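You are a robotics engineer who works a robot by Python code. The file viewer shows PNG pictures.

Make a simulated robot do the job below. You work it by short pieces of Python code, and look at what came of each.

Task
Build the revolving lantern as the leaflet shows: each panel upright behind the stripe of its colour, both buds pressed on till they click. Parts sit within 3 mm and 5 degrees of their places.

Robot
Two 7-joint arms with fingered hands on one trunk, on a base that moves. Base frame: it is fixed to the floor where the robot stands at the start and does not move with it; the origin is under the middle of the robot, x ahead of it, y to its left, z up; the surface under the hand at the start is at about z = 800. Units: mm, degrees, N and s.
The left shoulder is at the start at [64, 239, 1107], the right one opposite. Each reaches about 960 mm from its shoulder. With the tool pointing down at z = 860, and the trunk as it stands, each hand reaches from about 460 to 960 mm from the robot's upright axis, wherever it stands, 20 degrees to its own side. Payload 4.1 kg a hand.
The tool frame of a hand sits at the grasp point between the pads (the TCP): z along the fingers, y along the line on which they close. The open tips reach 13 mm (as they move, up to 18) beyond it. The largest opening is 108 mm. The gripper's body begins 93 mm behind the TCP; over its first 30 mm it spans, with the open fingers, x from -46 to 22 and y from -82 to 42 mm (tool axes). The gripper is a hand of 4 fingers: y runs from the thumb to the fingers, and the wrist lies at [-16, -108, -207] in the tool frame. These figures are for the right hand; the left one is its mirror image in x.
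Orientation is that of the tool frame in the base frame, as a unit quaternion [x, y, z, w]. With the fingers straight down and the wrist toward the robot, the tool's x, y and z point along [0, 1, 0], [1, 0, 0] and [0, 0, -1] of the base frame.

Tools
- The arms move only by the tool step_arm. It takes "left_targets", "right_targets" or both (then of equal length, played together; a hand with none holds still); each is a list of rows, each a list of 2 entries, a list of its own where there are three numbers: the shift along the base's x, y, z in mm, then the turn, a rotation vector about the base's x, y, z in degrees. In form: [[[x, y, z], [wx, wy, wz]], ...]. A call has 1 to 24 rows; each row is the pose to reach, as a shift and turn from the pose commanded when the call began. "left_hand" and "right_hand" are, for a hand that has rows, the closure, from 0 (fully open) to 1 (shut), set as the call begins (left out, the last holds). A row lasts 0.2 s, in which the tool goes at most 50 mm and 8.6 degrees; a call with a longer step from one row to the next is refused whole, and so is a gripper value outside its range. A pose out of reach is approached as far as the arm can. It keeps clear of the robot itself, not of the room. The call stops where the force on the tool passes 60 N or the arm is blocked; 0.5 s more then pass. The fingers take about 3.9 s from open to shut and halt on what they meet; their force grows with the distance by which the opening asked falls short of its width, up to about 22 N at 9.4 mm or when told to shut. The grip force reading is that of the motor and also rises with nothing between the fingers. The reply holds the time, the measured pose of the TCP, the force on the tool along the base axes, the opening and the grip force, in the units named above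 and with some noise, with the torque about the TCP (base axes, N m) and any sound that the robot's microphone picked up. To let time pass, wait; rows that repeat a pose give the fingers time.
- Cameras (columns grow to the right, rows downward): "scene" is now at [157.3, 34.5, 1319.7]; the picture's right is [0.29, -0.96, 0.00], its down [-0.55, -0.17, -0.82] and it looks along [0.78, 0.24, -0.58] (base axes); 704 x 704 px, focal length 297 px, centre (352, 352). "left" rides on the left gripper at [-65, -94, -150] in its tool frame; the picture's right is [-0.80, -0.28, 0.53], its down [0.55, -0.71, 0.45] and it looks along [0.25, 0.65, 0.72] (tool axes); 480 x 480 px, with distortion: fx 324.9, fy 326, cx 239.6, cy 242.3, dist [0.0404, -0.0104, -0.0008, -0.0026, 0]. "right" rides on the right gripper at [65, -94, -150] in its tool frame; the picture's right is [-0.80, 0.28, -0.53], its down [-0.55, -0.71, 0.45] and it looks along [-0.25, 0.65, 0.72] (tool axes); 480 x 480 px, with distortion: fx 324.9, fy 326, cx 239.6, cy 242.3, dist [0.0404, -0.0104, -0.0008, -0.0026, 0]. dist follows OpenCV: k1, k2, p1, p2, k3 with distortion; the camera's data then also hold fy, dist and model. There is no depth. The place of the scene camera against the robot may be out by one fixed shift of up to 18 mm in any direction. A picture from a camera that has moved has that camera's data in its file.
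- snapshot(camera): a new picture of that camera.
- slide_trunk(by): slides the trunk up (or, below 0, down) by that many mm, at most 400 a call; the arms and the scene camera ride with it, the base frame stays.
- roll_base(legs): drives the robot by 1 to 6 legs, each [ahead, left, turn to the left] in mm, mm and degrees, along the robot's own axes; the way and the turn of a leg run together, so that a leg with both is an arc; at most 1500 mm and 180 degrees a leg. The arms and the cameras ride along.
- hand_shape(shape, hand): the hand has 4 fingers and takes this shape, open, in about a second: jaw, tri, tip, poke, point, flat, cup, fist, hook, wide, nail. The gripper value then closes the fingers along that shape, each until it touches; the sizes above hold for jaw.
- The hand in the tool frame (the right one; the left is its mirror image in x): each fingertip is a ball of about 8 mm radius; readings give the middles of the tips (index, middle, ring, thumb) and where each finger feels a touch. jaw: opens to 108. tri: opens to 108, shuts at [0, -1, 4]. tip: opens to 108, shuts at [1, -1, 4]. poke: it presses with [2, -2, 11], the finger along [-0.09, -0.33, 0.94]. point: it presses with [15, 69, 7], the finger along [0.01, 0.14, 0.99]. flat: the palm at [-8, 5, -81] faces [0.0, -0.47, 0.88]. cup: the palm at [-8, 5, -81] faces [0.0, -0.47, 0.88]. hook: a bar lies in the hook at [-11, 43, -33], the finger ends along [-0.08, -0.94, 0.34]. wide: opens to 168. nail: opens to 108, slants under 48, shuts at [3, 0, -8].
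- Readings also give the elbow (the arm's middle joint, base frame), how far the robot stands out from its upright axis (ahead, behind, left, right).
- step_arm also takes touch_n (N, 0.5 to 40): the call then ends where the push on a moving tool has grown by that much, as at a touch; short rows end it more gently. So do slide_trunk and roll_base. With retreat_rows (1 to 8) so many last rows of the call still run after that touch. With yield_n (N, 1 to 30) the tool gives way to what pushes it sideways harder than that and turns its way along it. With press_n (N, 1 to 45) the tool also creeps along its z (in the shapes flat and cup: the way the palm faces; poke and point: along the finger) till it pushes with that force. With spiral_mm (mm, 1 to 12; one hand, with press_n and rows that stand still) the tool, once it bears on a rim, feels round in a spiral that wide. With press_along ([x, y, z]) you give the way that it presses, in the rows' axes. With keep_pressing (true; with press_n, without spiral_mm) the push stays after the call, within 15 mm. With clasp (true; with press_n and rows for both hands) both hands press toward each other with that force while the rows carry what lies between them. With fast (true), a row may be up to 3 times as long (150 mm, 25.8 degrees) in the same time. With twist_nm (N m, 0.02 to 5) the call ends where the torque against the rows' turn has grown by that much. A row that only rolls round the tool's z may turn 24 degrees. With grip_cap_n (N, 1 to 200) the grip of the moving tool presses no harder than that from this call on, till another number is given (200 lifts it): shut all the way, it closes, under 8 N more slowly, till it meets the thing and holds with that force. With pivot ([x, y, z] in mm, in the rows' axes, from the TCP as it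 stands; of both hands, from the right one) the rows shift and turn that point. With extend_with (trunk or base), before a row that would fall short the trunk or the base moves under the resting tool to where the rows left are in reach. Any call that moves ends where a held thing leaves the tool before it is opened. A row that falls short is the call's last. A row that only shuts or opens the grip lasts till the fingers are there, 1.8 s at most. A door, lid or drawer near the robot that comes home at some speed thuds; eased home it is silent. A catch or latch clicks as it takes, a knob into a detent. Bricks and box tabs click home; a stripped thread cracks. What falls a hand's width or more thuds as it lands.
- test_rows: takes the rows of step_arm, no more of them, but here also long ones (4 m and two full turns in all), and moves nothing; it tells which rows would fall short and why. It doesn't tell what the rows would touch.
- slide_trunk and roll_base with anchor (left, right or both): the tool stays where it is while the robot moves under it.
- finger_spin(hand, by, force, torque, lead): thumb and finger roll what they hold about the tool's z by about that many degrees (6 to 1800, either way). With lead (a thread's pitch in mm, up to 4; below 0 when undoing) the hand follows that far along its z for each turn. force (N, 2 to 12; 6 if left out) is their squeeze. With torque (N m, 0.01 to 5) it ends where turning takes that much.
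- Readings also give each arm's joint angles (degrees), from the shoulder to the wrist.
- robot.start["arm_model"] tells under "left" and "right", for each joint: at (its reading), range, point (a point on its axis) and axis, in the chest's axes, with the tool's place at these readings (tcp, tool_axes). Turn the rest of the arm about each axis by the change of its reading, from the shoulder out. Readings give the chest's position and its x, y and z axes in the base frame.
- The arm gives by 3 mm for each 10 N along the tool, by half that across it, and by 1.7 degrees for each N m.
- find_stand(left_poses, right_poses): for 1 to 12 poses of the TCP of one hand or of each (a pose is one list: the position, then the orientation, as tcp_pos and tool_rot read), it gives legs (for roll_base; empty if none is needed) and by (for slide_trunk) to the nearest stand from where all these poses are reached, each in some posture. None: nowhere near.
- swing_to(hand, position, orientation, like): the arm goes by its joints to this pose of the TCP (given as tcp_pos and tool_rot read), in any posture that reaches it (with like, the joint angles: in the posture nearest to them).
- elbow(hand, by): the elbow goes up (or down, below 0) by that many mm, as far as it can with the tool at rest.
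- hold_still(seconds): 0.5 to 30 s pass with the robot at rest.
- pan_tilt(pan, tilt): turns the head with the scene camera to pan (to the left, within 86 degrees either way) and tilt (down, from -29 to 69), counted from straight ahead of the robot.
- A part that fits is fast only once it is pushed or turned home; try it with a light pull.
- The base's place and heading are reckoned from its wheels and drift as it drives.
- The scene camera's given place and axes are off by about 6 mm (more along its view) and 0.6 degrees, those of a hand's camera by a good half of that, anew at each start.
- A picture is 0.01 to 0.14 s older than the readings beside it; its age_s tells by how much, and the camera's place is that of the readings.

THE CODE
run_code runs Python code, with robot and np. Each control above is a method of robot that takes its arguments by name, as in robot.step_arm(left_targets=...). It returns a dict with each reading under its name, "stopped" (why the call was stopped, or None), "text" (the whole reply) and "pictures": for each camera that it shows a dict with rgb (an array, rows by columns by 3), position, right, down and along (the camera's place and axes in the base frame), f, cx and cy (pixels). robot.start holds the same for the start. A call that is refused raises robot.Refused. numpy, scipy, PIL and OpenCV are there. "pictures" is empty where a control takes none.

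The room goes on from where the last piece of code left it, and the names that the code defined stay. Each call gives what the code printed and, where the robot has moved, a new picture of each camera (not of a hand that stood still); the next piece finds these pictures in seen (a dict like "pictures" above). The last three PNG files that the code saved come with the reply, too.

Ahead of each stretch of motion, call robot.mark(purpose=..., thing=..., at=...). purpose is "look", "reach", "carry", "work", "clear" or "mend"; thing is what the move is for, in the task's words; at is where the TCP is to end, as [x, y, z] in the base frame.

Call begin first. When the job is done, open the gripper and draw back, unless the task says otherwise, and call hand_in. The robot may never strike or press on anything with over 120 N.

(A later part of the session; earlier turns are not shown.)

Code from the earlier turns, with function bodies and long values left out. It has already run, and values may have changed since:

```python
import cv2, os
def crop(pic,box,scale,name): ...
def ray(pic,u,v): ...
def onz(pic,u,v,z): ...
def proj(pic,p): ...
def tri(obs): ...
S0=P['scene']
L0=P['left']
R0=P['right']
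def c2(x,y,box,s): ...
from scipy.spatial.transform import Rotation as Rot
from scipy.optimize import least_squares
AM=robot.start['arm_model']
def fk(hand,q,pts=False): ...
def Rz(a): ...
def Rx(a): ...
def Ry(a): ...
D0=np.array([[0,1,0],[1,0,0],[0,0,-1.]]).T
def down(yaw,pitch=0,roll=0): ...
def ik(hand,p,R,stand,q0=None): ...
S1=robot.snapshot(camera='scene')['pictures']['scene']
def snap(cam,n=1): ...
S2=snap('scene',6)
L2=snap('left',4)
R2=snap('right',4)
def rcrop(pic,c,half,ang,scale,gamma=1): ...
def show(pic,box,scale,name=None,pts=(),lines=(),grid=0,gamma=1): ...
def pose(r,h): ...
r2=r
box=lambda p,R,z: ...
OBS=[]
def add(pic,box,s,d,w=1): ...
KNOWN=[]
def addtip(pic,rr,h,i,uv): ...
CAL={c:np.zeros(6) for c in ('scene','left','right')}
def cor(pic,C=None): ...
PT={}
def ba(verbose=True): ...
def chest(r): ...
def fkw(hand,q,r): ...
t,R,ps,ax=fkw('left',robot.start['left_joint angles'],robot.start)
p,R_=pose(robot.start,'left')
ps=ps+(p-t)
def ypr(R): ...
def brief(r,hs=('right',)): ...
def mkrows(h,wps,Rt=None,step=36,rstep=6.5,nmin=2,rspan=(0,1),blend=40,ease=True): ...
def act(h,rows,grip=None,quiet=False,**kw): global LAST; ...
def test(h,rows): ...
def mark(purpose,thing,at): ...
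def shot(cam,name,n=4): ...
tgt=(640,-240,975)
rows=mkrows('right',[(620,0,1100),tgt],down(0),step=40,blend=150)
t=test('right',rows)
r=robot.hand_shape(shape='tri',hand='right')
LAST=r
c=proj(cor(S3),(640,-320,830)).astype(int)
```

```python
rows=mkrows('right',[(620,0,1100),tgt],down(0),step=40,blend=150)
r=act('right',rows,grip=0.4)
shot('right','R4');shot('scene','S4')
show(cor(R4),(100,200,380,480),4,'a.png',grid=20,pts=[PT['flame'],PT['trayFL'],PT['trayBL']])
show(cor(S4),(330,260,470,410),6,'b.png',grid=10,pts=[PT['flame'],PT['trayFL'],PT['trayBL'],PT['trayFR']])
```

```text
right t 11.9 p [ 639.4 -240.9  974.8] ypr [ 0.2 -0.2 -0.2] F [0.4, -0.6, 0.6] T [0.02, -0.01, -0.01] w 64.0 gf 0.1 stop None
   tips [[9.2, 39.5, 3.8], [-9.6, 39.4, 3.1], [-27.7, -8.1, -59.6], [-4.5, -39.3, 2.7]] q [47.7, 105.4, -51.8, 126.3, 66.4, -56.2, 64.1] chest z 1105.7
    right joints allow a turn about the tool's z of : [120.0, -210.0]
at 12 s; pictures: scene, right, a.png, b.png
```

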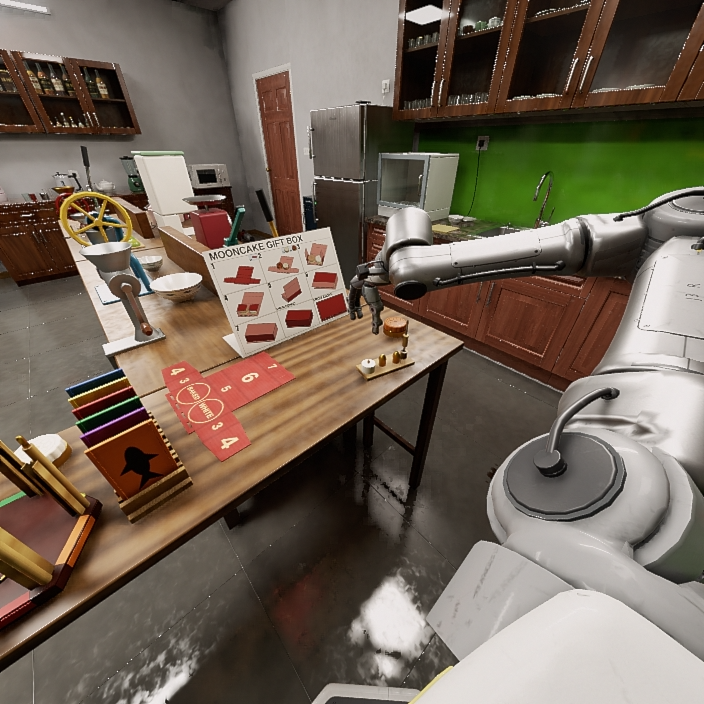

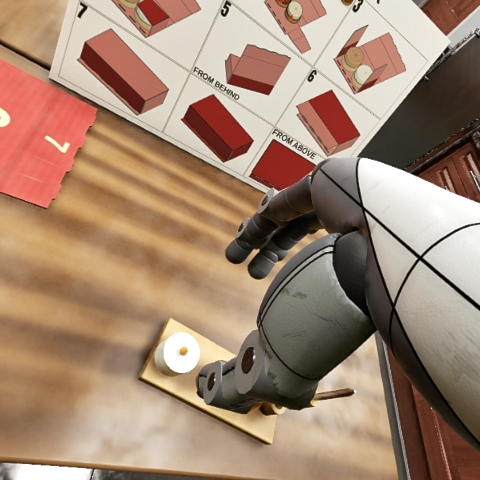

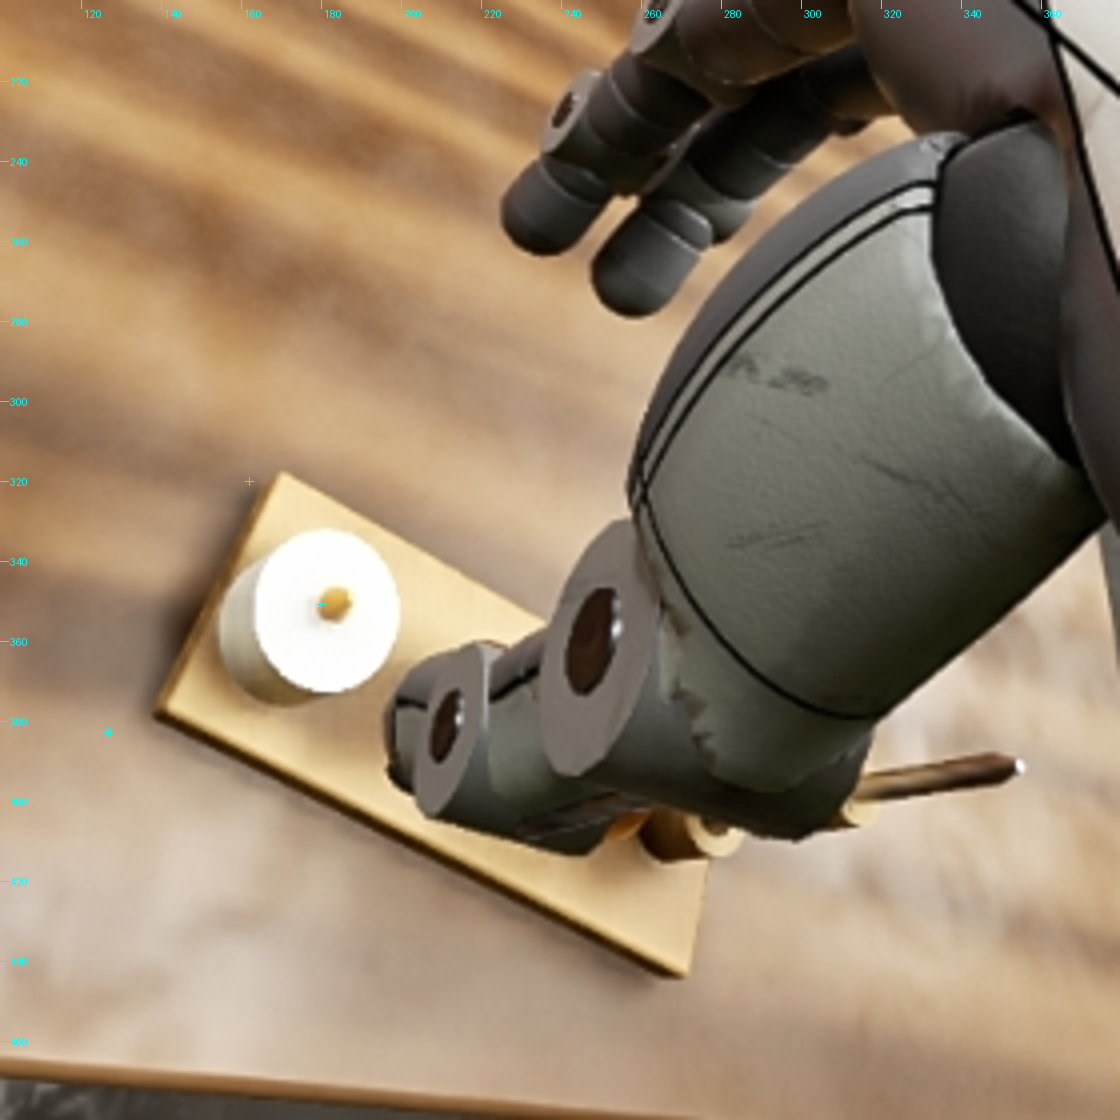

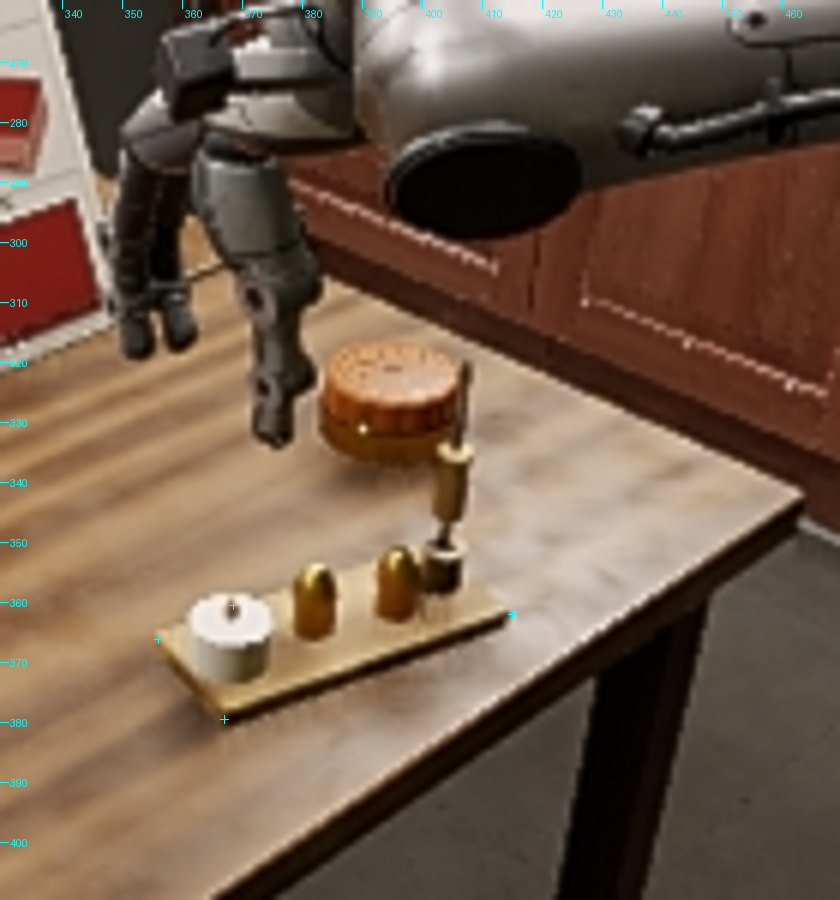

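```python
OBS[:]=[o for o in OBS if o[1] not in('bud1','bud2')]
add(R4,(100,200),4,dict(flame=(339,602),candle=(327,610),trayFL=(160,708),trayBL=(283,471),trayFR=(689,974),needle=(1020,767)))
add(S4,(330,260),6,dict(flame=(232,603),candle=(231,619),trayFL=(224,711),trayBL=(157,634),trayFR=(508,611),needle=(467,364),bud1=(316,566),bud2=(398,549),hTop=(454,454),holder=(443,551)))
add(S0,(520,370),5,dict(candle=(273,321),needle=(783,204),bud1=(417,321),bud2=(548,359),hTop=(700,298),holder=(618,391)))
add(S2,(580,400),8,dict(candle=(255,219),bud1=(491,215),bud2=(704,268),holder=(790,306)))
rr=R4['r']
for i,a in [(0,(137,341)),(1,(179,333)),(3,(273,426))]: addtip(S4,rr,'right',i,c2(*a,(330,260),6))
ba()
p,R=pose(rr,'right')
def circ(c,r,R=np.eye(3),n=48): 
    a=np.linspace(0,2*np.pi,n+1);return np.array(c)+(np.stack([np.cos(a),np.sin(a),0*a],1)*r)@R.T
def ballc(pic,c,r):
    d=np.array(c)-pic['position'];d/=np.linalg.norm(d);a=np.cross(d,[0,0,1]);a/=np.linalg.norm(a)
    return circ(c,r,np.stack([a,np.cross(d,a),d],1))
c=PT['candle']
show(cor(R4),(130,220,300,410),6,'a.png',grid=20,lines=[ballc(cor(R4),p+R@np.array(t),8) for t in rr['right_fingertips']]+[circ(c,18),circ(c-[0,0,20],18)])
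```

```text
scene [-0.42, 0.35, 4.09, 0.06, -0.29, 0.11]
left [-0.07, 3.41, -6.09, -0.15, 0.25, 0.29]
right [2.79, -0.12, 0.17, 0.03, -0.02, -0.12]
shift [-5.85, 5.41, -8.19]
odo [0.3, 0.8, 0.03]
blueTL [693.3 326.1 961.3] [0.7, 0.5, 0.1, 0.7]
blueTR [716.  246.9 962.4] [0.6, 0.3, 0.2]
bud1 [ 650.7 -301.5  855.7] [0.1, 0.2, 0.3]
bud2 [ 638.8 -336.8  860.8] [0.2, 0.3, 0.4]
candle [ 657.9 -263.4  834.5] [0.2, 0.3, 0.2, 0.1]
flame [ 656.4 -262.1  845.6] [0.2, 0.2, 0.0, 0.1]
greenTL [590.9 294.5 961.7] [0.2, 0.3, 0.2, 0.1]
hTop [ 653.3 -373.9  891.5] [0.2, 0.1]
holder [ 661.2 -380.5  832. ] [0.2, 0.2, 0.2]
holeL [426.7 792.5 806.7] [0.1, 0.1, 0.4, 0.7]
holeR [476.8 590.7 805.9] [0.3, 0.3, 0.5, 0.2, 0.6]
knob [394.7 879.2 896.9] [0.2, 0.2, 0.3]
needle [ 661.9 -381.3  931.9] [0.0, 0.4, 0.2]
pinL [501.7 535.7 995.4] [0.4, 0.1, 0.3, 0.2, 0.6]
pinR [550.7 334.6 995.8] [1.0, 0.4, 0.3, 0.6]
postBL [600.9 507.7 975.8] [0.2, 0.4, 0.8, 0.7, 0.2]
postBR [623.9 406.3 976.7] [0.2, 0.6, 0.2, 0.4]
postFL [427.3 464.  975.6] [0.4, 0.1, 0.7, 0.3]
postFR [452.2 363.3 975.2] [0.5, 0.1, 0.4, 0.3]
purpleTL [556.9 283.5 961.6] [0.1, 0.0]
redTL [625.2 305.7 961.5] [0.5, 0.9, 0.3, 0.6]
redTR [647.4 225.5 962.3] [0.1, 0.1]
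ring [492.5 427.5 831.3] [0.3, 0.5]
socket [526.1 435.4 844.7] [0.2, 0.4]
trayBL [ 693.7 -245.5  807.7] [0.4, 0.4, 0.1, 0.4]
trayFL [ 630.6 -244.8  807.1] [0.6, 0.6, 0.1, 0.9]
trayFR [ 632.8 -400.5  807.8] [0.4, 0.2, 0.1, 0.4]
yellowTL [659.9 315.5 960.7] [0.3, 0.3, 0.1]
yellowTR [682.1 236.3 962.6] [0.0, 0.1]
at 12 s; pictures: a.png
```

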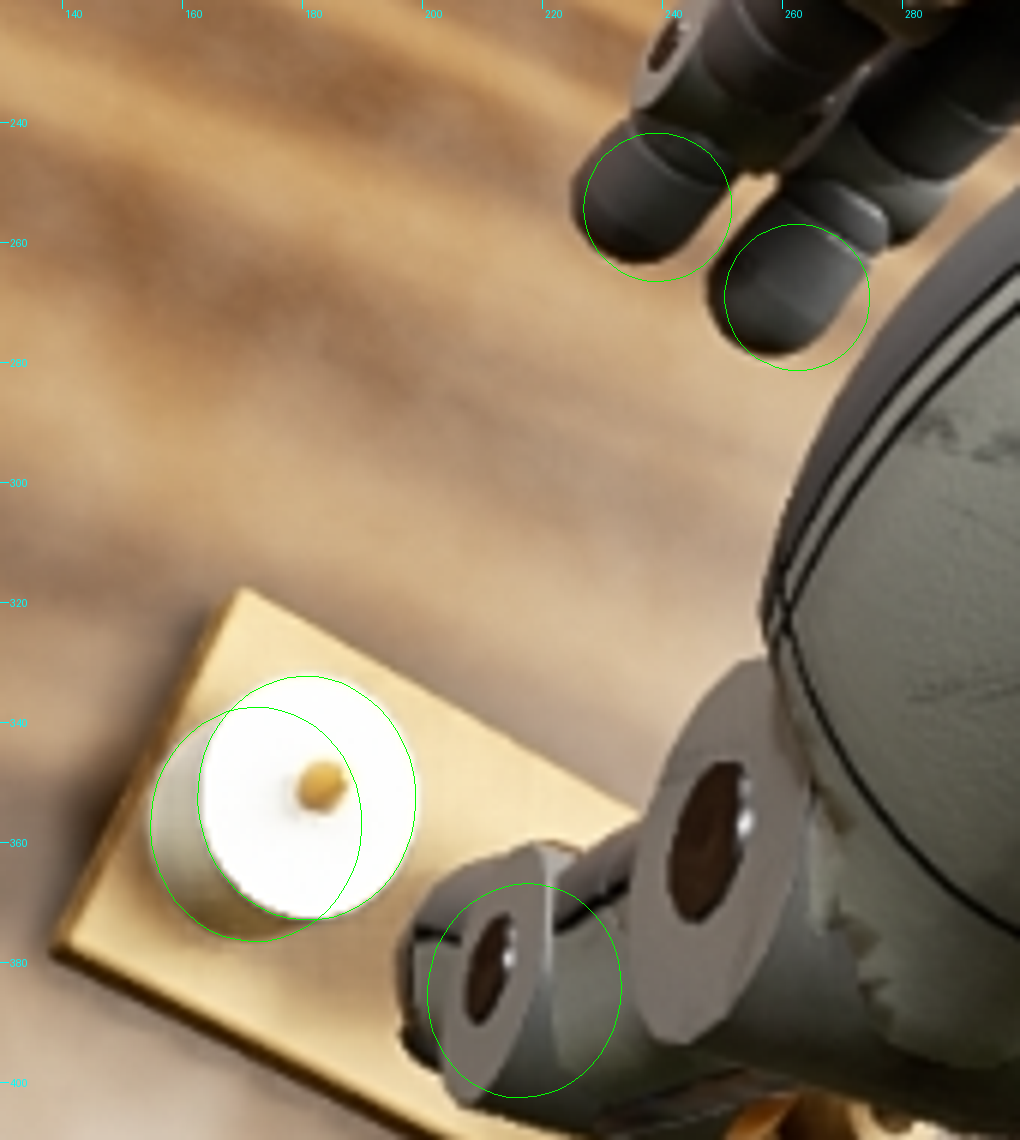

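```python
for i,a in [(0,(637,196)),(1,(775,289))]:
    for k in range(2): addtip(R4,rr,'right',i,c2(*a,(130,220),6))
ba(False);print(PT['candle'],PT['needle'])
c=PT['candle']
r=act('right',mkrows('right',[(c[0],c[1],872)],down(0),step=25),grip=0.48)
shot('right','R5');shot('scene','S5')
show(cor(R5),(100,220,480,480),3.5,'a.png',grid=20,pts=[PT['flame'],PT['trayFL'],PT['trayBL'],PT['needle']],lines=[circ(c,18),circ(c-[0,0,20],18)])
show(cor(S5),(330,290,440,400),8,'b.png',grid=10)
```

```text
scene [-0.63, 0.29, 4.09, 0.06, -0.25, 0.12]
left [0.36, 2.69, -7.09, -0.13, 0.31, 0.31]
right [5.25, 0.64, -0.5, -0.01, -0.12, 0.0]
shift [-6.49, 4.08, -7.53]
odo [0.61, 0.55, 0.04]
[ 657.3 -265.2  835.3] [ 660.9 -382.8  933.2]
right t 13.6 p [ 656.9 -264.9  873.4] ypr [-0.3  0.5  0.2] F [-0.5, 0.7, 0.6] T [-0.01, -0.02, 0.02] w 56.0 gf 0.0 stop None
   tips [[9.0, 35.2, 3.9], [-10.5, 36.3, 4.5], [-27.7, -8.1, -59.6], [-3.4, -35.9, 2.4]] q [37.9, 99.5, -56.8, 120.0, 52.7, -46.8, 68.6] chest z 1105.7
    right joints allow a turn about the tool's z of : [120.0, -210.0]
at 14 s; pictures: scene, right, a.png, b.png
```

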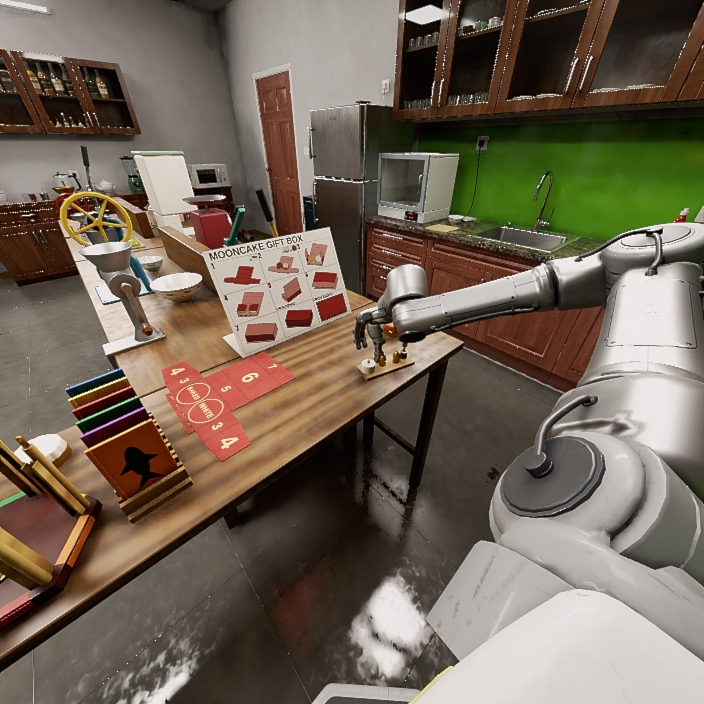

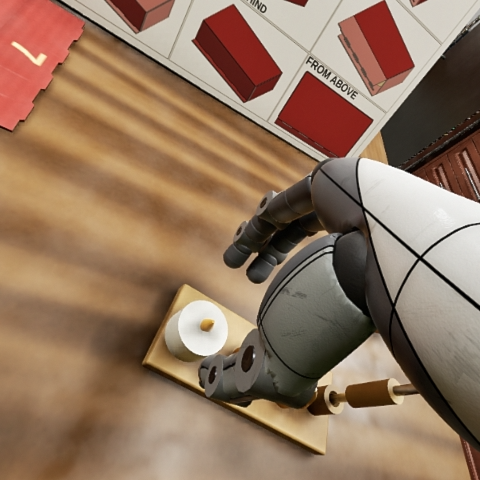

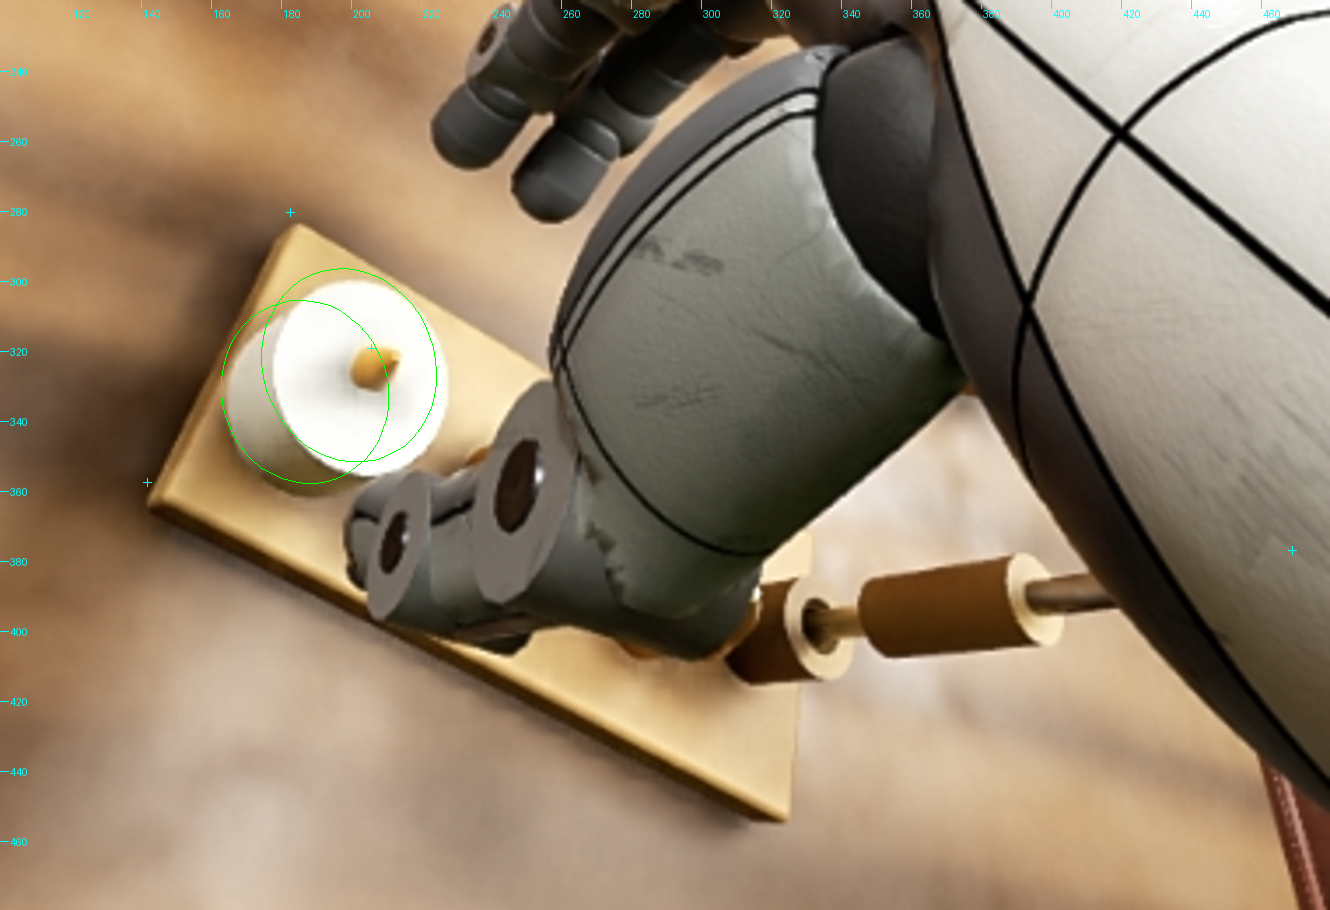

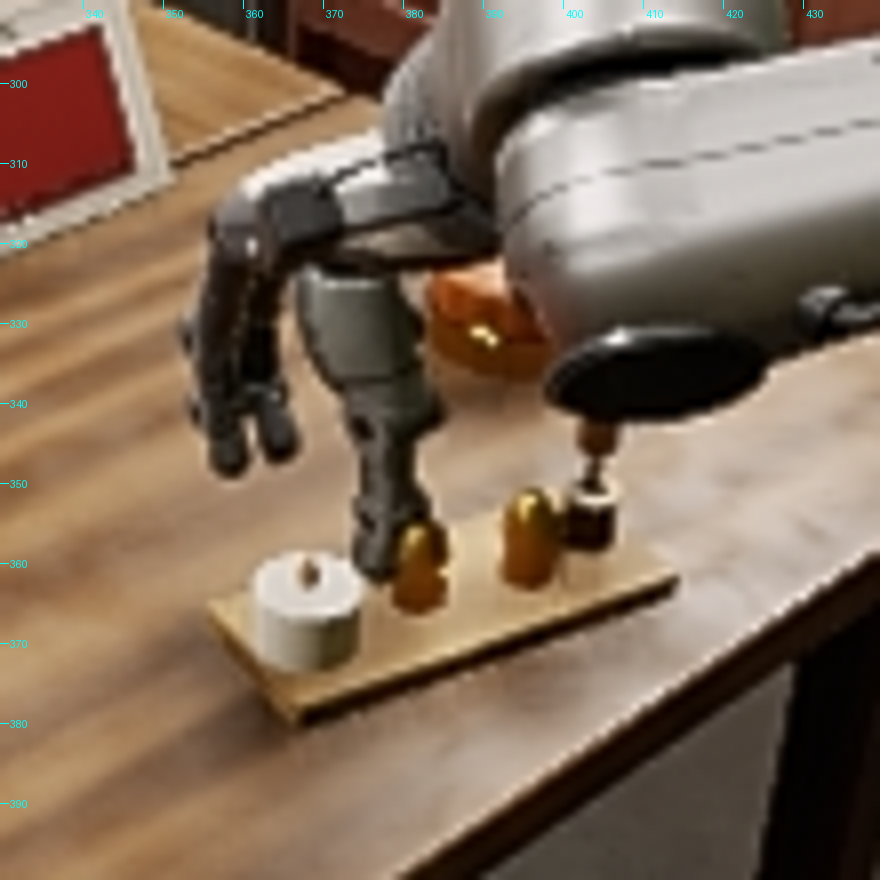

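```python
np.set_printoptions(precision=2,suppress=True)
for pic in (R2,R4,R5,seen['right']):
    rr=pic.get('r',r2 if pic is R2 else LAST)
    p,R=pose(rr,'right');print(pic['position'],R.T@(pic['position']-p), 100*R.T@pic['along'],100*R.T@pic['right'])
for i in range(3):
    s=robot.snapshot(camera='right')['pictures']['right'];print(s['position'],100*s['along'],s['age_s'])
add(R5,(100,220),3.5,dict(flame=(395,360),candle=(360,377),trayFL=(151,501),trayBL=(300,222),trayFR=(789,820),hTop=(1034,598),holder=(819,627)))
ba()
```

```text
[ 502.7  375.8 1293.3] [  66.76  -94.12 -150.13] [-24.92  64.88  71.9 ] [-79.73  28.4  -53.26]
[ 545.6 -173.2 1124.3] [  67.46  -92.88 -150.18] [-24.73  64.86  71.98] [-80.    28.25 -52.94]
[ 564.3 -198.9 1023.9] [  65.9   -94.25 -149.52] [-25.11  65.04  71.68] [-79.63  28.23 -53.5 ]
[ 564.3 -198.9 1023.9] [  65.9   -94.25 -149.52] [-25.11  65.04  71.68] [-79.63  28.23 -53.5 ]
[ 564.3 -198.9 1023.9] [ 64.29 -25.27 -72.3 ] 0.042
[ 564.3 -198.9 1023.9] [ 64.29 -25.27 -72.3 ] 0.042
[ 564.3 -198.9 1023.9] [ 64.29 -25.27 -72.3 ] 0.042
scene [-2.94, 0.08, 4.04, 0.04, -0.13, 0.04]
left [1.03, 2.68, -9.36, -0.09, 0.59, 0.27]
right [3.38, -3.57, 0.3, -1.19, 0.27, -0.57]
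shift [-8.61, 0.73, -6.01]
odo [1.52, 0.14, 0.05]
blueTL [690.38 321.25 963.94] [0.7, 0.7, 0.1, 1.1]
blueTR [713.29 242.2  965.11] [0.6, 0.4, 0.2]
bud1 [ 646.25 -304.67  860.92] [0.1, 0.2, 0.2]
bud2 [ 634.28 -339.73  866.18] [0.3, 0.3, 0.3]
candle [ 653.08 -266.18  840.11] [0.6, 0.2, 0.2, 0.1, 0.3]
flame [ 654.56 -267.35  848.73] [0.3, 0.2, 2.7, 0.2, 1.2]
greenTL [588.5  289.89 964.34] [0.2, 0.2, 0.2, 0.1]
hTop [ 660.45 -386.47  887.52] [0.5, 0.2, 0.1]
holder [ 658.16 -384.95  836.78] [0.6, 0.3, 0.1, 0.3]
holeL [425.42 786.84 807.96] [0.1, 0.1, 0.3, 0.6]
holeR [474.8  585.07 808.3 ] [0.4, 0.3, 0.5, 0.1, 0.5]
knob [393.43 873.85 897.98] [0.3, 0.2, 0.6]
needle [ 661.28 -386.63  932.76] [0.5, 0.1, 1.4]
pinL [499.78 530.96 997.63] [0.6, 0.1, 0.4, 0.3, 0.7]
pinR [549.29 330.24 997.69] [0.9, 0.5, 0.2, 1.4]
postBL [598.44 502.71 978.15] [0.4, 0.3, 0.8, 0.7, 0.3]
postBR [621.86 401.51 978.83] [0.2, 0.7, 0.1, 0.5]
postFL [425.78 459.81 977.39] [0.3, 0.0, 0.7, 0.4]
postFR [450.43 358.95 977.28] [0.4, 0.1, 0.3, 0.4]
purpleTL [554.51 278.97 964.35] [0.1, 0.0]
redTL [622.67 300.94 964.06] [0.5, 0.7, 0.3, 0.5]
redTR [644.83 220.88 965.19] [0.1, 0.2]
ring [490.36 422.41 833.88] [0.3, 0.4]
socket [523.88 430.34 847.22] [0.2, 0.3]
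trayBL [ 688.76 -249.38  813.06] [0.5, 0.0, 0.5, 0.4, 0.6]
trayFL [ 625.8  -247.92  812.92] [0.4, 0.5, 1.0, 0.8, 0.4]
trayFR [ 627.48 -402.52  814.97] [0.6, 0.1, 0.7, 0.5, 0.7]
yellowTL [657.08 310.76 963.44] [0.3, 0.4, 0.2]
yellowTR [679.39 231.68 965.38] [0.1, 0.1]
at 14 s; pictures: none, as the robot has not moved
```

```python
np.set_printoptions(precision=1,suppress=True)
def ncoord(pic,uv):
    uv=np.array(uv,float).reshape(-1,2)
    if 'dist' in pic:
        K=np.array([[pic['f'],0,pic['cx']],[0,pic['fy'],pic['cy']],[0,0,1]])
        xy=cv2.undistortPoints(uv.reshape(-1,1,2),K,np.array(pic['dist'])).reshape(-1,2)
    else: xy=(uv-[pic['cx'],pic['cy']])/pic['f']
    return np.c_[xy,np.ones(len(xy))]
DP={}
def campose(pic,C,dp):
    c=C[pic['cam']];A=np.stack([pic['right'],pic['down'],pic['along']],1)
    o=pic['position']+A@c[:3]+dp[:3];A=cv2.Rodrigues(np.radians(dp[3:]))[0]@A@cv2.Rodrigues(np.radians(c[3:]))[0]
    if pic['cam']=='scene': o=o+(RZ14 if pic['ep'] else np.eye(3))@C['shift']
    if pic['ep']==0:
        Q=cv2.Rodrigues(np.radians([0,0,C['odo'][2]]))[0];o=Q@o+[C['odo'][0],C['odo'][1],0];A=Q@A
    return o,A
RZ14=Rz(14)
def cor(pic,own=True):
    o,A=campose(pic,CAL,DP.get(pic['name'],np.zeros(6)) if own else np.zeros(6))
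    q=dict(pic);q.update(position=o,right=A[:,0],down=A[:,1],along=A[:,2]);return q
SGP={'scene':[.5,.5,.5,.08,.08,.08],'left':[.6,.6,.6,.15,.15,.15],'right':[.6,.6,.6,.15,.15,.15]}
def ba(show_=None):
    from collections import Counter
    cnt=Counter(o[1] for o in OBS);ob=[o for o in OBS if cnt[o[1]]>1]
    names=sorted({o[1] for o in ob});ni={n:i for i,n in enumerate(names)}
    pics=list({o[0]['name']:o[0] for o in ob+KNOWN}.values());pi={p['name']:i for i,p in enumerate(pics)}
    I=np.array([ni[o[1]] for o in ob]);J=np.array([pi[o[0]['name']] for o in ob]);W=np.array([o[3] for o in ob],float)
    N=np.vstack([ncoord(o[0],o[2]) for o in ob]);F=np.array([o[0]['f'] for o in ob])
    NK=np.vstack([ncoord(k[0],k[2]) for k in KNOWN])
    sg=np.r_[4,4,6,.4,.4,.4,2,2,3,.25,.25,.25,2,2,3,.25,.25,.25,9,9,9,3,3,.4,np.ravel([SGP[p['cam']] for p in pics])]
    un=lambda x:(dict(scene=x[:6],left=x[6:12],right=x[12:18],shift=x[18:21],odo=x[21:24]),x[24:].reshape(-1,6))
    def ev(x):
        C,D=un(x);ps=[campose(p,C,d) for p,d in zip(pics,D)]
        O=np.array([a for a,b in ps])[J];A=np.array([b for a,b in ps])[J]
        d=np.einsum('nij,nj->ni',A,N);d/=np.linalg.norm(d,axis=1)[:,None]
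        M0=np.eye(3)-d[:,:,None]*d[:,None,:];w=W**2
        for it in range(2):
            M=M0*w[:,None,None]
            AA=np.zeros((len(names),3,3));b=np.zeros((len(names),3));np.add.at(AA,I,M);np.add.at(b,I,np.einsum('nij,nj->ni',M,O))
            X=np.linalg.solve(AA,b[...,None])[...,0];pc=np.einsum('nji,nj->ni',A,X[I]-O);w=(W*300/pc[:,2])**2
        e=(pc[:,:2]/pc[:,2:]-N[:,:2])*F[:,None]
        ek=[]
        for (p,Xk,uv),n in zip(KNOWN,NK):
            o,A_=ps[pi[p['name']]] if p['cam']=='scene' else campose(p,C,np.zeros(6))
            q=A_.T@(Xk-o);ek.append((q[:2]/q[2]-n[:2])*p['f'])
        return X,e,np.array(ek)
    def f(x):
        X,e,ek=ev(x);e=e*W[:,None]/.5;n2=(e**2).sum(1,keepdims=True)+1e-9
        e=e*np.sqrt(4*np.log1p(n2/4)/n2)
        return np.r_[x/sg,e.ravel(),ek.ravel()/1.2]
    x0=np.r_[CAL['scene'],CAL['left'],CAL['right'],CAL['shift'],CAL['odo'],np.ravel([DP.get(p['name'],np.zeros(6)) for p in pics])]
    s=least_squares(f,x0,x_scale=sg,max_nfev=15)
    C,D=un(s.x);CAL.update(C);DP.update({p['name']:d for p,d in zip(pics,D)});X,e,ek=ev(s.x);PT.update(zip(names,X))
    en=np.linalg.norm(e,axis=1)
    print({k:np.round(v,2).tolist() for k,v in CAL.items()},'med px %.2f'%np.median(en))
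    for p in pics[-4:]: print(' ',p['name'],np.round(DP[p['name']],2).tolist())
    for n in (show_ or []): print(n,PT[n],en[I==ni[n]])
    return ek
def handmask(cam):
    m=np.full((480,480),255,np.uint8)
    cv2.fillPoly(m,[np.array([(480,190),(360,148),(310,155),(255,190),(210,255),(205,300),(185,380),(175,455),(260,440),(330,410),(380,350),(470,470),(480,470)])],0)
    return m if cam=='right' else m[:,::-1].copy()
SIFT=cv2.SIFT_create(contrastThreshold=0.02)
def match(a,b,tol=7,nmax=60,ma=None,mb=None):
    ka,da=SIFT.detectAndCompute(cv2.cvtColor(a['rgb'],cv2.COLOR_RGB2GRAY),handmask(a['cam']) if ma is None else ma)
    kb,db=SIFT.detectAndCompute(cv2.cvtColor(b['rgb'],cv2.COLOR_RGB2GRAY),handmask(b['cam']) if mb is None else mb)
    ms=sorted([m for m,n in cv2.BFMatcher().knnMatch(da,db,k=2) if m.distance<.72*n.distance],key=lambda m:m.distance)
    k=0;ca,cb=cor(a),cor(b)
    for m in ms:
        ua=np.array(ka[m.queryIdx].pt)-.25;ub=np.array(kb[m.trainIdx].pt)-.25
        X,_=tri([(ca,*ua),(cb,*ub)])
        if (X-ca['position'])@ca['along']>100 and np.linalg.norm(proj(ca,X)-ua)+np.linalg.norm(proj(cb,X)-ub)<tol and k<nmax:
            n='_%s%s%d'%(a['name'],b['name'],k);OBS.append((a,n,ua,1));OBS.append((b,n,ub,1));k+=1
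    print('matches',a['name'],b['name'],k)
OBS[:]=[o for o in OBS if o[1]!='flame']
CAL['right']=np.zeros(6)
match(R4,R5);match(R0,R2);match(L0,L2);match(R0,R4)
ek=ba(['candle','needle','hTop','holder','trayFL','trayBL','trayFR','pinL','pinR','holeL','holeR']);print(ek)
print({k:np.round(v,2).tolist() for k,v in DP.items()})
```

```text
matches R4 R5 44
matches R0 R2 7
matches L0 L2 12
matches R0 R4 0
{'scene': [-2.82, 0.69, 3.51, 0.07, 0.08, 0.1], 'left': [0.8, 3.09, -5.17, 0.04, 0.32, 0.19], 'right': [4.35, -0.08, -0.51, -0.19, 0.1, 0.05], 'shift': [-5.79, 5.31, -7.47], 'odo': [-0.5, 0.75, 0.07]} med px 0.18
  R4 [-0.57, -0.42, 0.19, -0.09, 0.1, -0.02]
  S4 [-0.08, -0.08, 0.09, -0.04, -0.0, -0.03]
  R5 [0.58, 0.72, -0.32, 0.13, -0.02, 0.02]
  R0 [0.12, 0.04, -0.03, 0.07, -0.0, -0.02]
candle [ 655.4 -265.8  836.6] [0.4 0.1 0.1 0.3 0.3]
needle [ 659.6 -383.9  933.7] [0.1 0.5 0.5]
hTop [ 660.6 -384.8  885.9] [0.3 0.2 0.1]
holder [ 660.3 -384.8  833.1] [0.4 0.2 0.2 0.1]
trayFL [ 627.9 -246.8  809.8] [0.6 0.4 0.8 0.7 0.6]
trayBL [ 692.  -248.5  809.4] [0.5 0.2 0.3 0.2 0.3]
trayFR [ 629.8 -402.7  810.4] [0.5 0.3 0.2 0.2 0. ]
pinL [501.4 533.9 995.8] [0.5 0.  0.1 0.2 0.6]
pinR [550.7 333.3 996.4] [0.9 0.5 0.3 0.6]
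holeL [427.8 789.9 805.9] [0.2 0.  0.3 0.5]
holeR [477.4 588.3 806.3] [0.1 0.2 0.3 0.2 0.6]
[[-1.1 -0.1]
 [-0.3  0.6]
 [-1.5  0.7]
 [ 0.7 -0.1]
 [-1.4  0.5]
 [-0.8 -0.5]
 [ 0.2  0.5]
 [ 0.  -0.2]
 [-0.3 -0.5]
 [ 0.4  0.5]
 [ 0.4  0.5]
 [ 0.6 -0.1]
 [ 0.6 -0.1]]
{'S0': [-0.11, -0.1, 0.15, -0.0, -0.0, 0.02], 'L0': [0.06, 0.18, 0.22, -0.04, -0.05, -0.04], 'S2': [0.16, 0.25, -0.09, 0.03, -0.02, 0.01], 'L2': [-0.37, -0.23, -0.23, -0.03, 0.11, -0.06], 'R2': [-0.04, 0.16, 0.08, 0.03, -0.0, 0.07], 'S1': [-0.03, -0.03, -0.18, -0.03, 0.04, -0.0], 'R4': [-0.57, -0.42, 0.19, -0.09, 0.1, -0.02], 'S4': [-0.08, -0.08, 0.09, -0.04, -0.0, -0.03], 'R5': [0.58, 0.72, -0.32, 0.13, -0.02, 0.02], 'R0': [0.12, 0.04, -0.03, 0.07, -0.0, -0.02]}
at 14 s; pictures: none, as the robot has not moved
```

```python
Z=[[0,0,0],[0,0,0]]
r=act('right',mkrows('right',[(655.4,-265.6,830.5)],down(0),step=15))
r=act('right',[Z],grip=1,grip_cap_n=8)
shot('right','R6')
show(cor(R6),(120,200,480,480),3.5,'a.png',grid=20,pts=[PT['candle'],PT['hTop'],PT['holder']])
```

```text
right t 15.0 p [ 655.2 -264.9  830.3] ypr [ 0.2 -0.1 -0.1] F [0.0, -0.2, 0.2] T [0.0, 0.02, -0.01] w 56.0 gf 0.1 stop None
   tips [[9.0, 35.2, 3.9], [-10.5, 36.3, 4.5], [-27.7, -8.1, -59.6], [-3.4, -35.9, 2.4]] q [35.7, 97.1, -60.9, 118.6, 44.2, -43.3, 73.4] chest z 1106.1
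    right joints allow a turn about the tool's z of : [120.0, -30.0]
right t 17.1 p [ 655.2 -264.8  830.6] ypr [ 0.2 -0.1 -0.1] F [0.9, 0.5, 1.1] T [0.01, -0.01, 0.0] w 28.6 gf 7.8 stop None
   tips [[9.2, 19.6, 4.8], [-10.2, 18.9, 4.7], [-26.8, -7.2, -66.2], [-1.5, -25.7, 3.2]] q [35.7, 97.1, -60.9, 118.6, 44.2, -43.3, 73.4] chest z 1106.1
    left_mean force : [0.1, -0.01, -0.04]
    right_mean force : [0.2, -0.19, 0.2]
    right_touch : [[8.1, 13.8, 4.5], [-4.9, 13.9, 4.6], None, [0.0, -20.8, 2.4]]
    right joints allow a turn about the tool's z of : [120.0, -30.0]
at 17 s; pictures: scene, right, a.png
```

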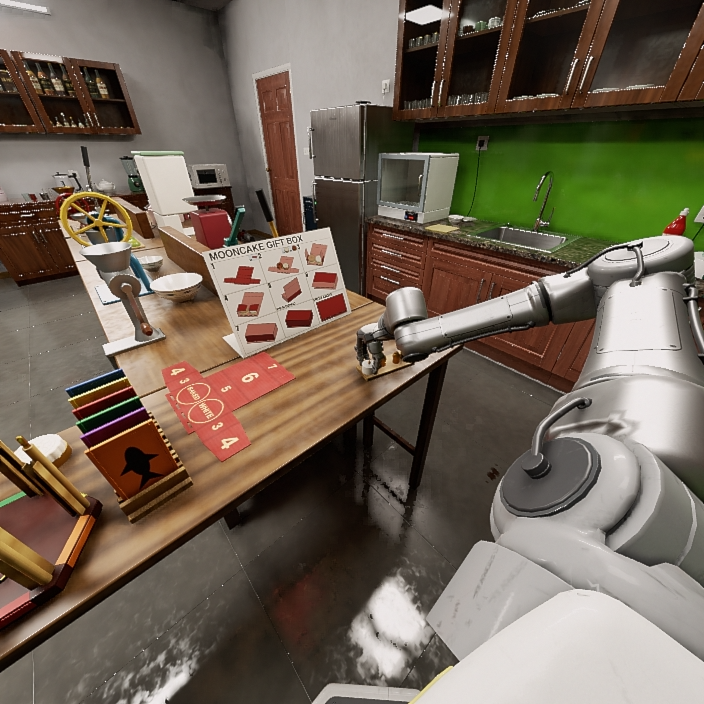

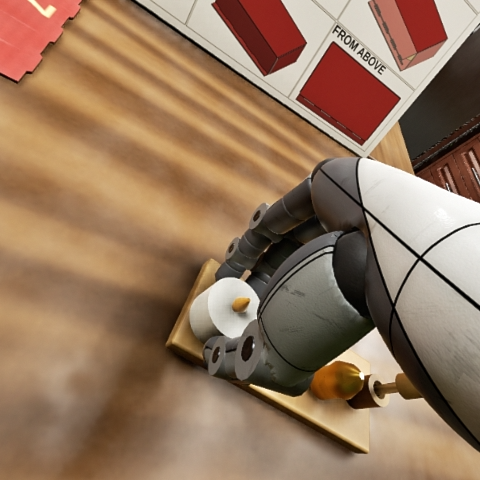

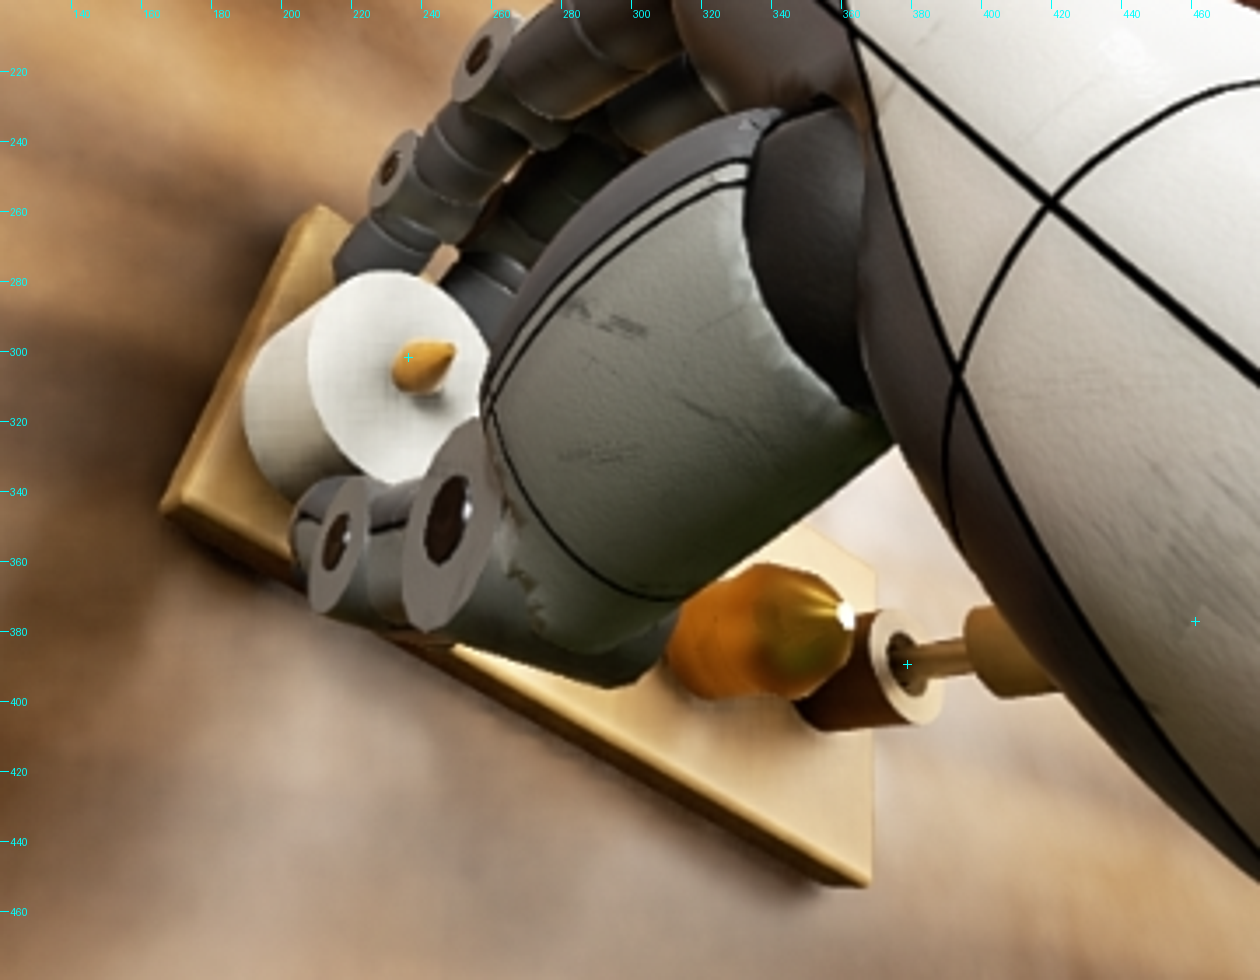

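```python
add(R6,(120,200),3.5,dict(trayFL=(165,505),trayBL=(320,205),trayFR=(871,884),holder=(908,667),bud2=(848,617)))
match(R5,R6)
ring=PT['ring'];print(ring)
rows=mkrows('right',[(655,-265,1000),(600,20,1060),(ring[0]+5,ring[1]-15,1050)],down(75),step=42,blend=110,rspan=(0.15,0.95))
t=test('right',rows);print(len(rows))
if 'every row is in reach' in t:
    mark("carry","candle",(ring[0],ring[1],848))
    r=act('right',rows)
    r=robot.pan_tilt(pan=0,tilt=35);LAST=r
    shot('right','R7');shot('scene','S7')
    show(cor(R7),(0,140,400,480),3,'a.png',grid=20,pts=[PT[n] for n in ('ring','socket','postFL','postFR','postBL','postBR','pinL','pinR')])
```

```text
matches R5 R6 60
[492.6 425.6 832.9]
test: every row is in reach
right fingertips at the last pose, as now bent (base frame): [[494.0, 431.0, 1044.0], [512.0, 425.0, 1045.0], [522.0, 396.0, 1115.0], [493.0, 384.0, 1046.0]]
22
right t 22.7 p [ 498.2  410.4 1047.6] ypr [74.9 -0.1 -0.1] F [0.5, -0.1, -0.5] T [0.01, 0.01, -0.01] w 28.4 gf 8.1 stop None
   tips [[9.9, 19.1, 5.9], [-10.2, 18.9, 4.7], [-27.0, -5.2, -71.5], [-1.5, -25.7, 3.2]] q [91.6, 26.2, -60.1, 101.9, 75.6, -71.1, 35.8] chest z 1105.7
    right_touch : [[8.8, 13.9, 3.9], [-6.4, 15.1, 4.0], None, [0.7, -20.2, 3.5]]
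    right joints allow a turn about the tool's z of : [130.0, -100.0]
at 24 s; pictures: scene, right, a.png
```

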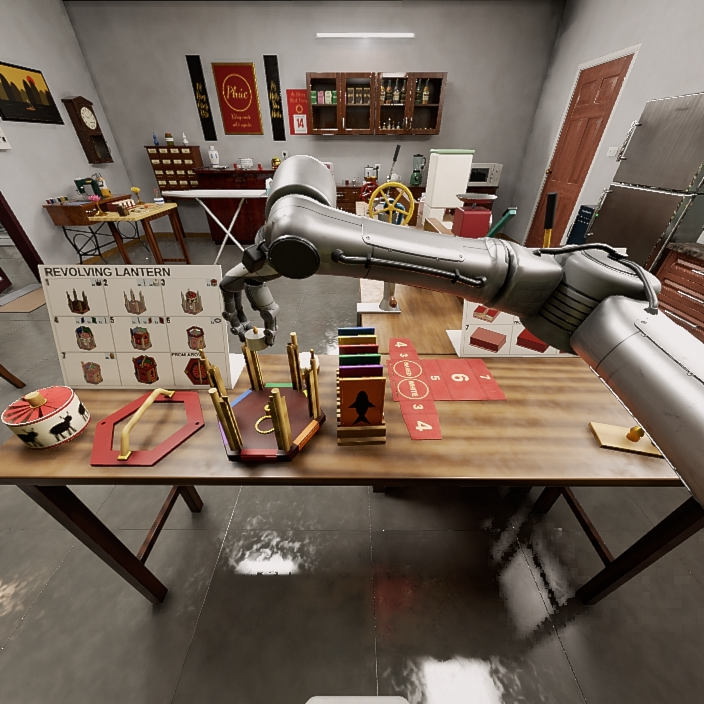

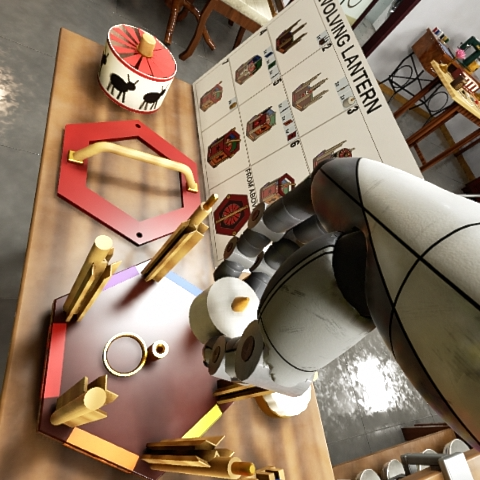

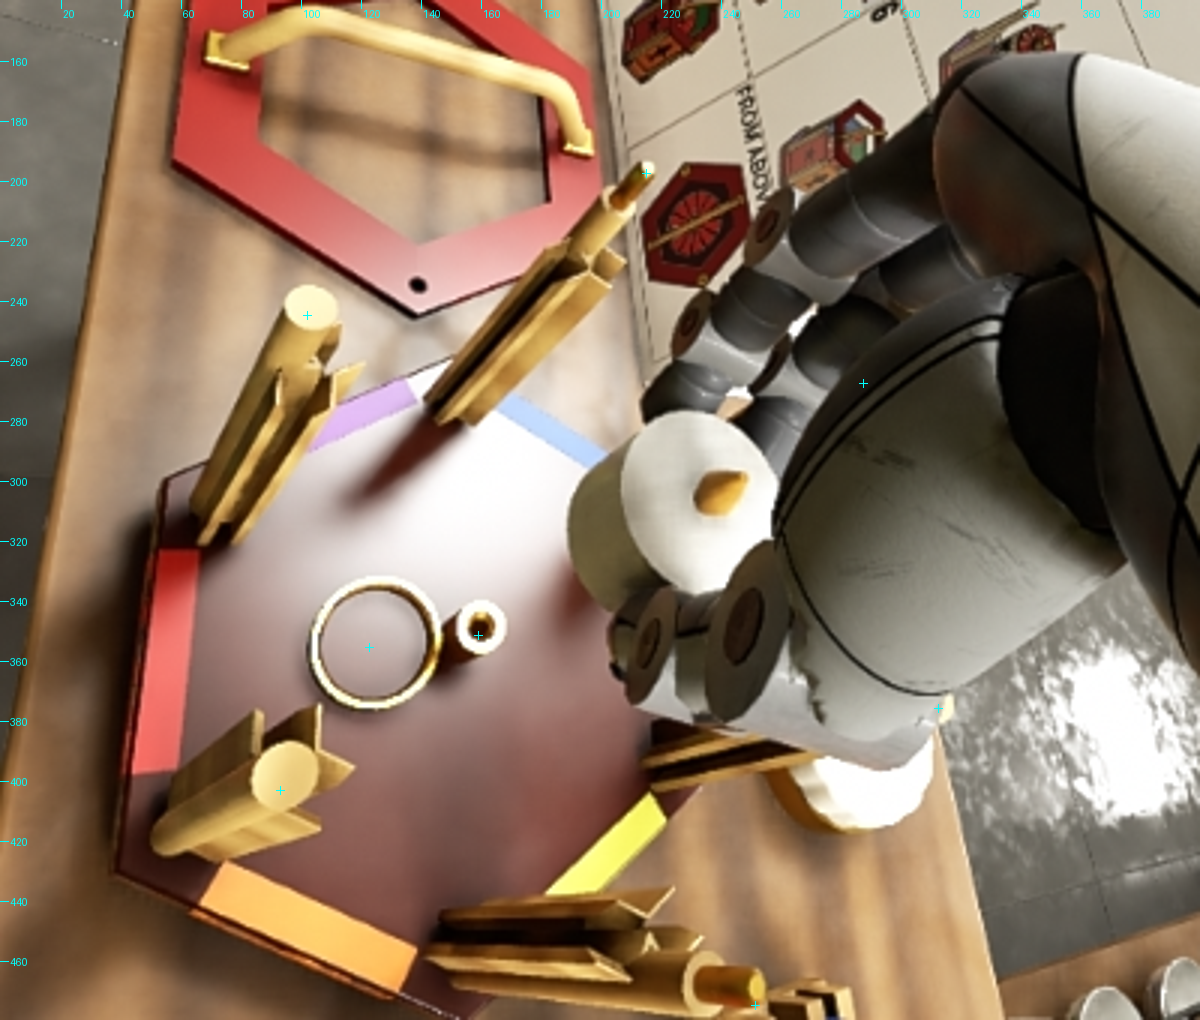

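```python
add(R7,(0,140),3,dict(postFL=(311,307),postFR=(285,775),pinL=(647,168),pinR=(755,985),ring=(376,642),socket=(481,627),holeR=(418,285)))
add(R7,(0,0),1,dict(holeL=(137.3,125.5),knob=(149,37.5)),.7)
match(R7,L2)
ek=ba(['ring','socket','postFL','postFR','postBL','postBR','pinL','pinR','holeL','holeR','knob','holder','hTop','needle','bud2','trayFL','candle'])
print(np.mean([PT[n] for n in ('postFL','postFR','postBL','postBR','pinL','pinR')],0))
def toolcam(h,pic):
    L=[v for k,v in globals().items() if isinstance(v,dict) and v.get('cam')==h and 'r' in v and v.get('name')==k]
    os_=[];Rs=[]
    for q in L:
        p,R=pose(q['r'],h);c=cor(q,False);os_.append(R.T@(c['position']-p));Rs.append(R.T@np.stack([c['right'],c['down'],c['along']],1))
    A=Rot.from_matrix(np.array(Rs)).mean().as_matrix();q=dict(pic);q.update(position=np.mean(os_,0),right=A[:,0],down=A[:,1],along=A[:,2]);return q
R0['r']=L0['r']=robot.start;R2['r']=L2['r']=r2
tc=toolcam('right',R7);print(tc['position'])
for z in (-4,-6,-8): print(onz(tc,*c2(701,503,(0,140),3),z))
c=onz(tc,*c2(701,503,(0,140),3),-5)
show(tc,(170,250,290,370),7,'a.png',lines=[circ(c,18),circ(c+[0,0,24],18)],pts=[t for t in LAST['right_touch'] if t])
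```

```text
matches R7 L2 27
{'scene': [-2.87, 0.64, 3.33, 0.06, 0.14, 0.13], 'left': [-0.18, 3.27, -5.14, 0.03, 0.4, 0.18], 'right': [4.03, 0.09, -2.58, -0.16, 0.15, 0.14], 'shift': [-6.2, 6.52, -7.04], 'odo': [-1.02, 0.95, 0.05]} med px 0.18
  R5 [0.59, 0.51, -0.58, 0.17, -0.03, 0.02]
  R0 [0.16, 0.05, -0.03, 0.09, -0.01, -0.03]
  R6 [0.02, 0.36, 0.32, -0.01, 0.01, 0.01]
  R7 [0.02, -0.61, -0.12, -0.11, -0.01, -0.04]
ring [493.2 426.1 832.1] [0.4 0.8 0.5]
socket [525.4 434.1 847. ] [0.2 0.4 0.2]
postFL [426.4 463.2 977. ] [0.1 0.2 0.4 0.1 0.1]
postFR [451.1 362.9 976.7] [0.1 0.3 0.3 0.3 0.1]
postBL [599.9 506.2 976.7] [0.2 0.1 0.4 0.3 0.2]
postBR [623.5 405.5 977.9] [0.1 0.4 0.1 0.2]
pinL [500.8 534.4 996.5] [0.5 0.1 0.1 0.2 0.6 0.1]
pinR [549.6 334.2 997.2] [1.  0.6 0.4 0.5 0.4]
holeL [427.3 789.7 806.9] [0.2 0.1 0.1 0.5 0.4]
holeR [476.8 588.6 807.3] [0.1 0.3 0.3 0.5 0.6 0.6]
knob [395.7 876.7 897.3] [0.5 0.7 0.2 2.1]
holder [ 658.5 -384.   834.3] [0.4 0.3 0.4 0.3 0.4]
hTop [ 659.1 -384.3  886.7] [0.3 0.2 0.1]
needle [ 658.2 -383.7  934.5] [0.  0.5 0.4]
bud2 [ 650.1 -351.3  849.8] [0.3 0.3 1.2 0.2]
trayFL [ 626.4 -246.3  809.9] [0.4 0.2 1.3 0.9 0.4 1.1]
candle [ 654.4 -265.4  837. ] [0.4 0.1 0.1 0.3 0.3]
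[525.2 434.4 983.7]
[  63.8  -94.5 -154.2]
[ 0.3 -2.3 -4. ]
[ 1.1 -3.5 -6. ]
[ 2.  -4.7 -8. ]
at 24 s; pictures: a.png
```

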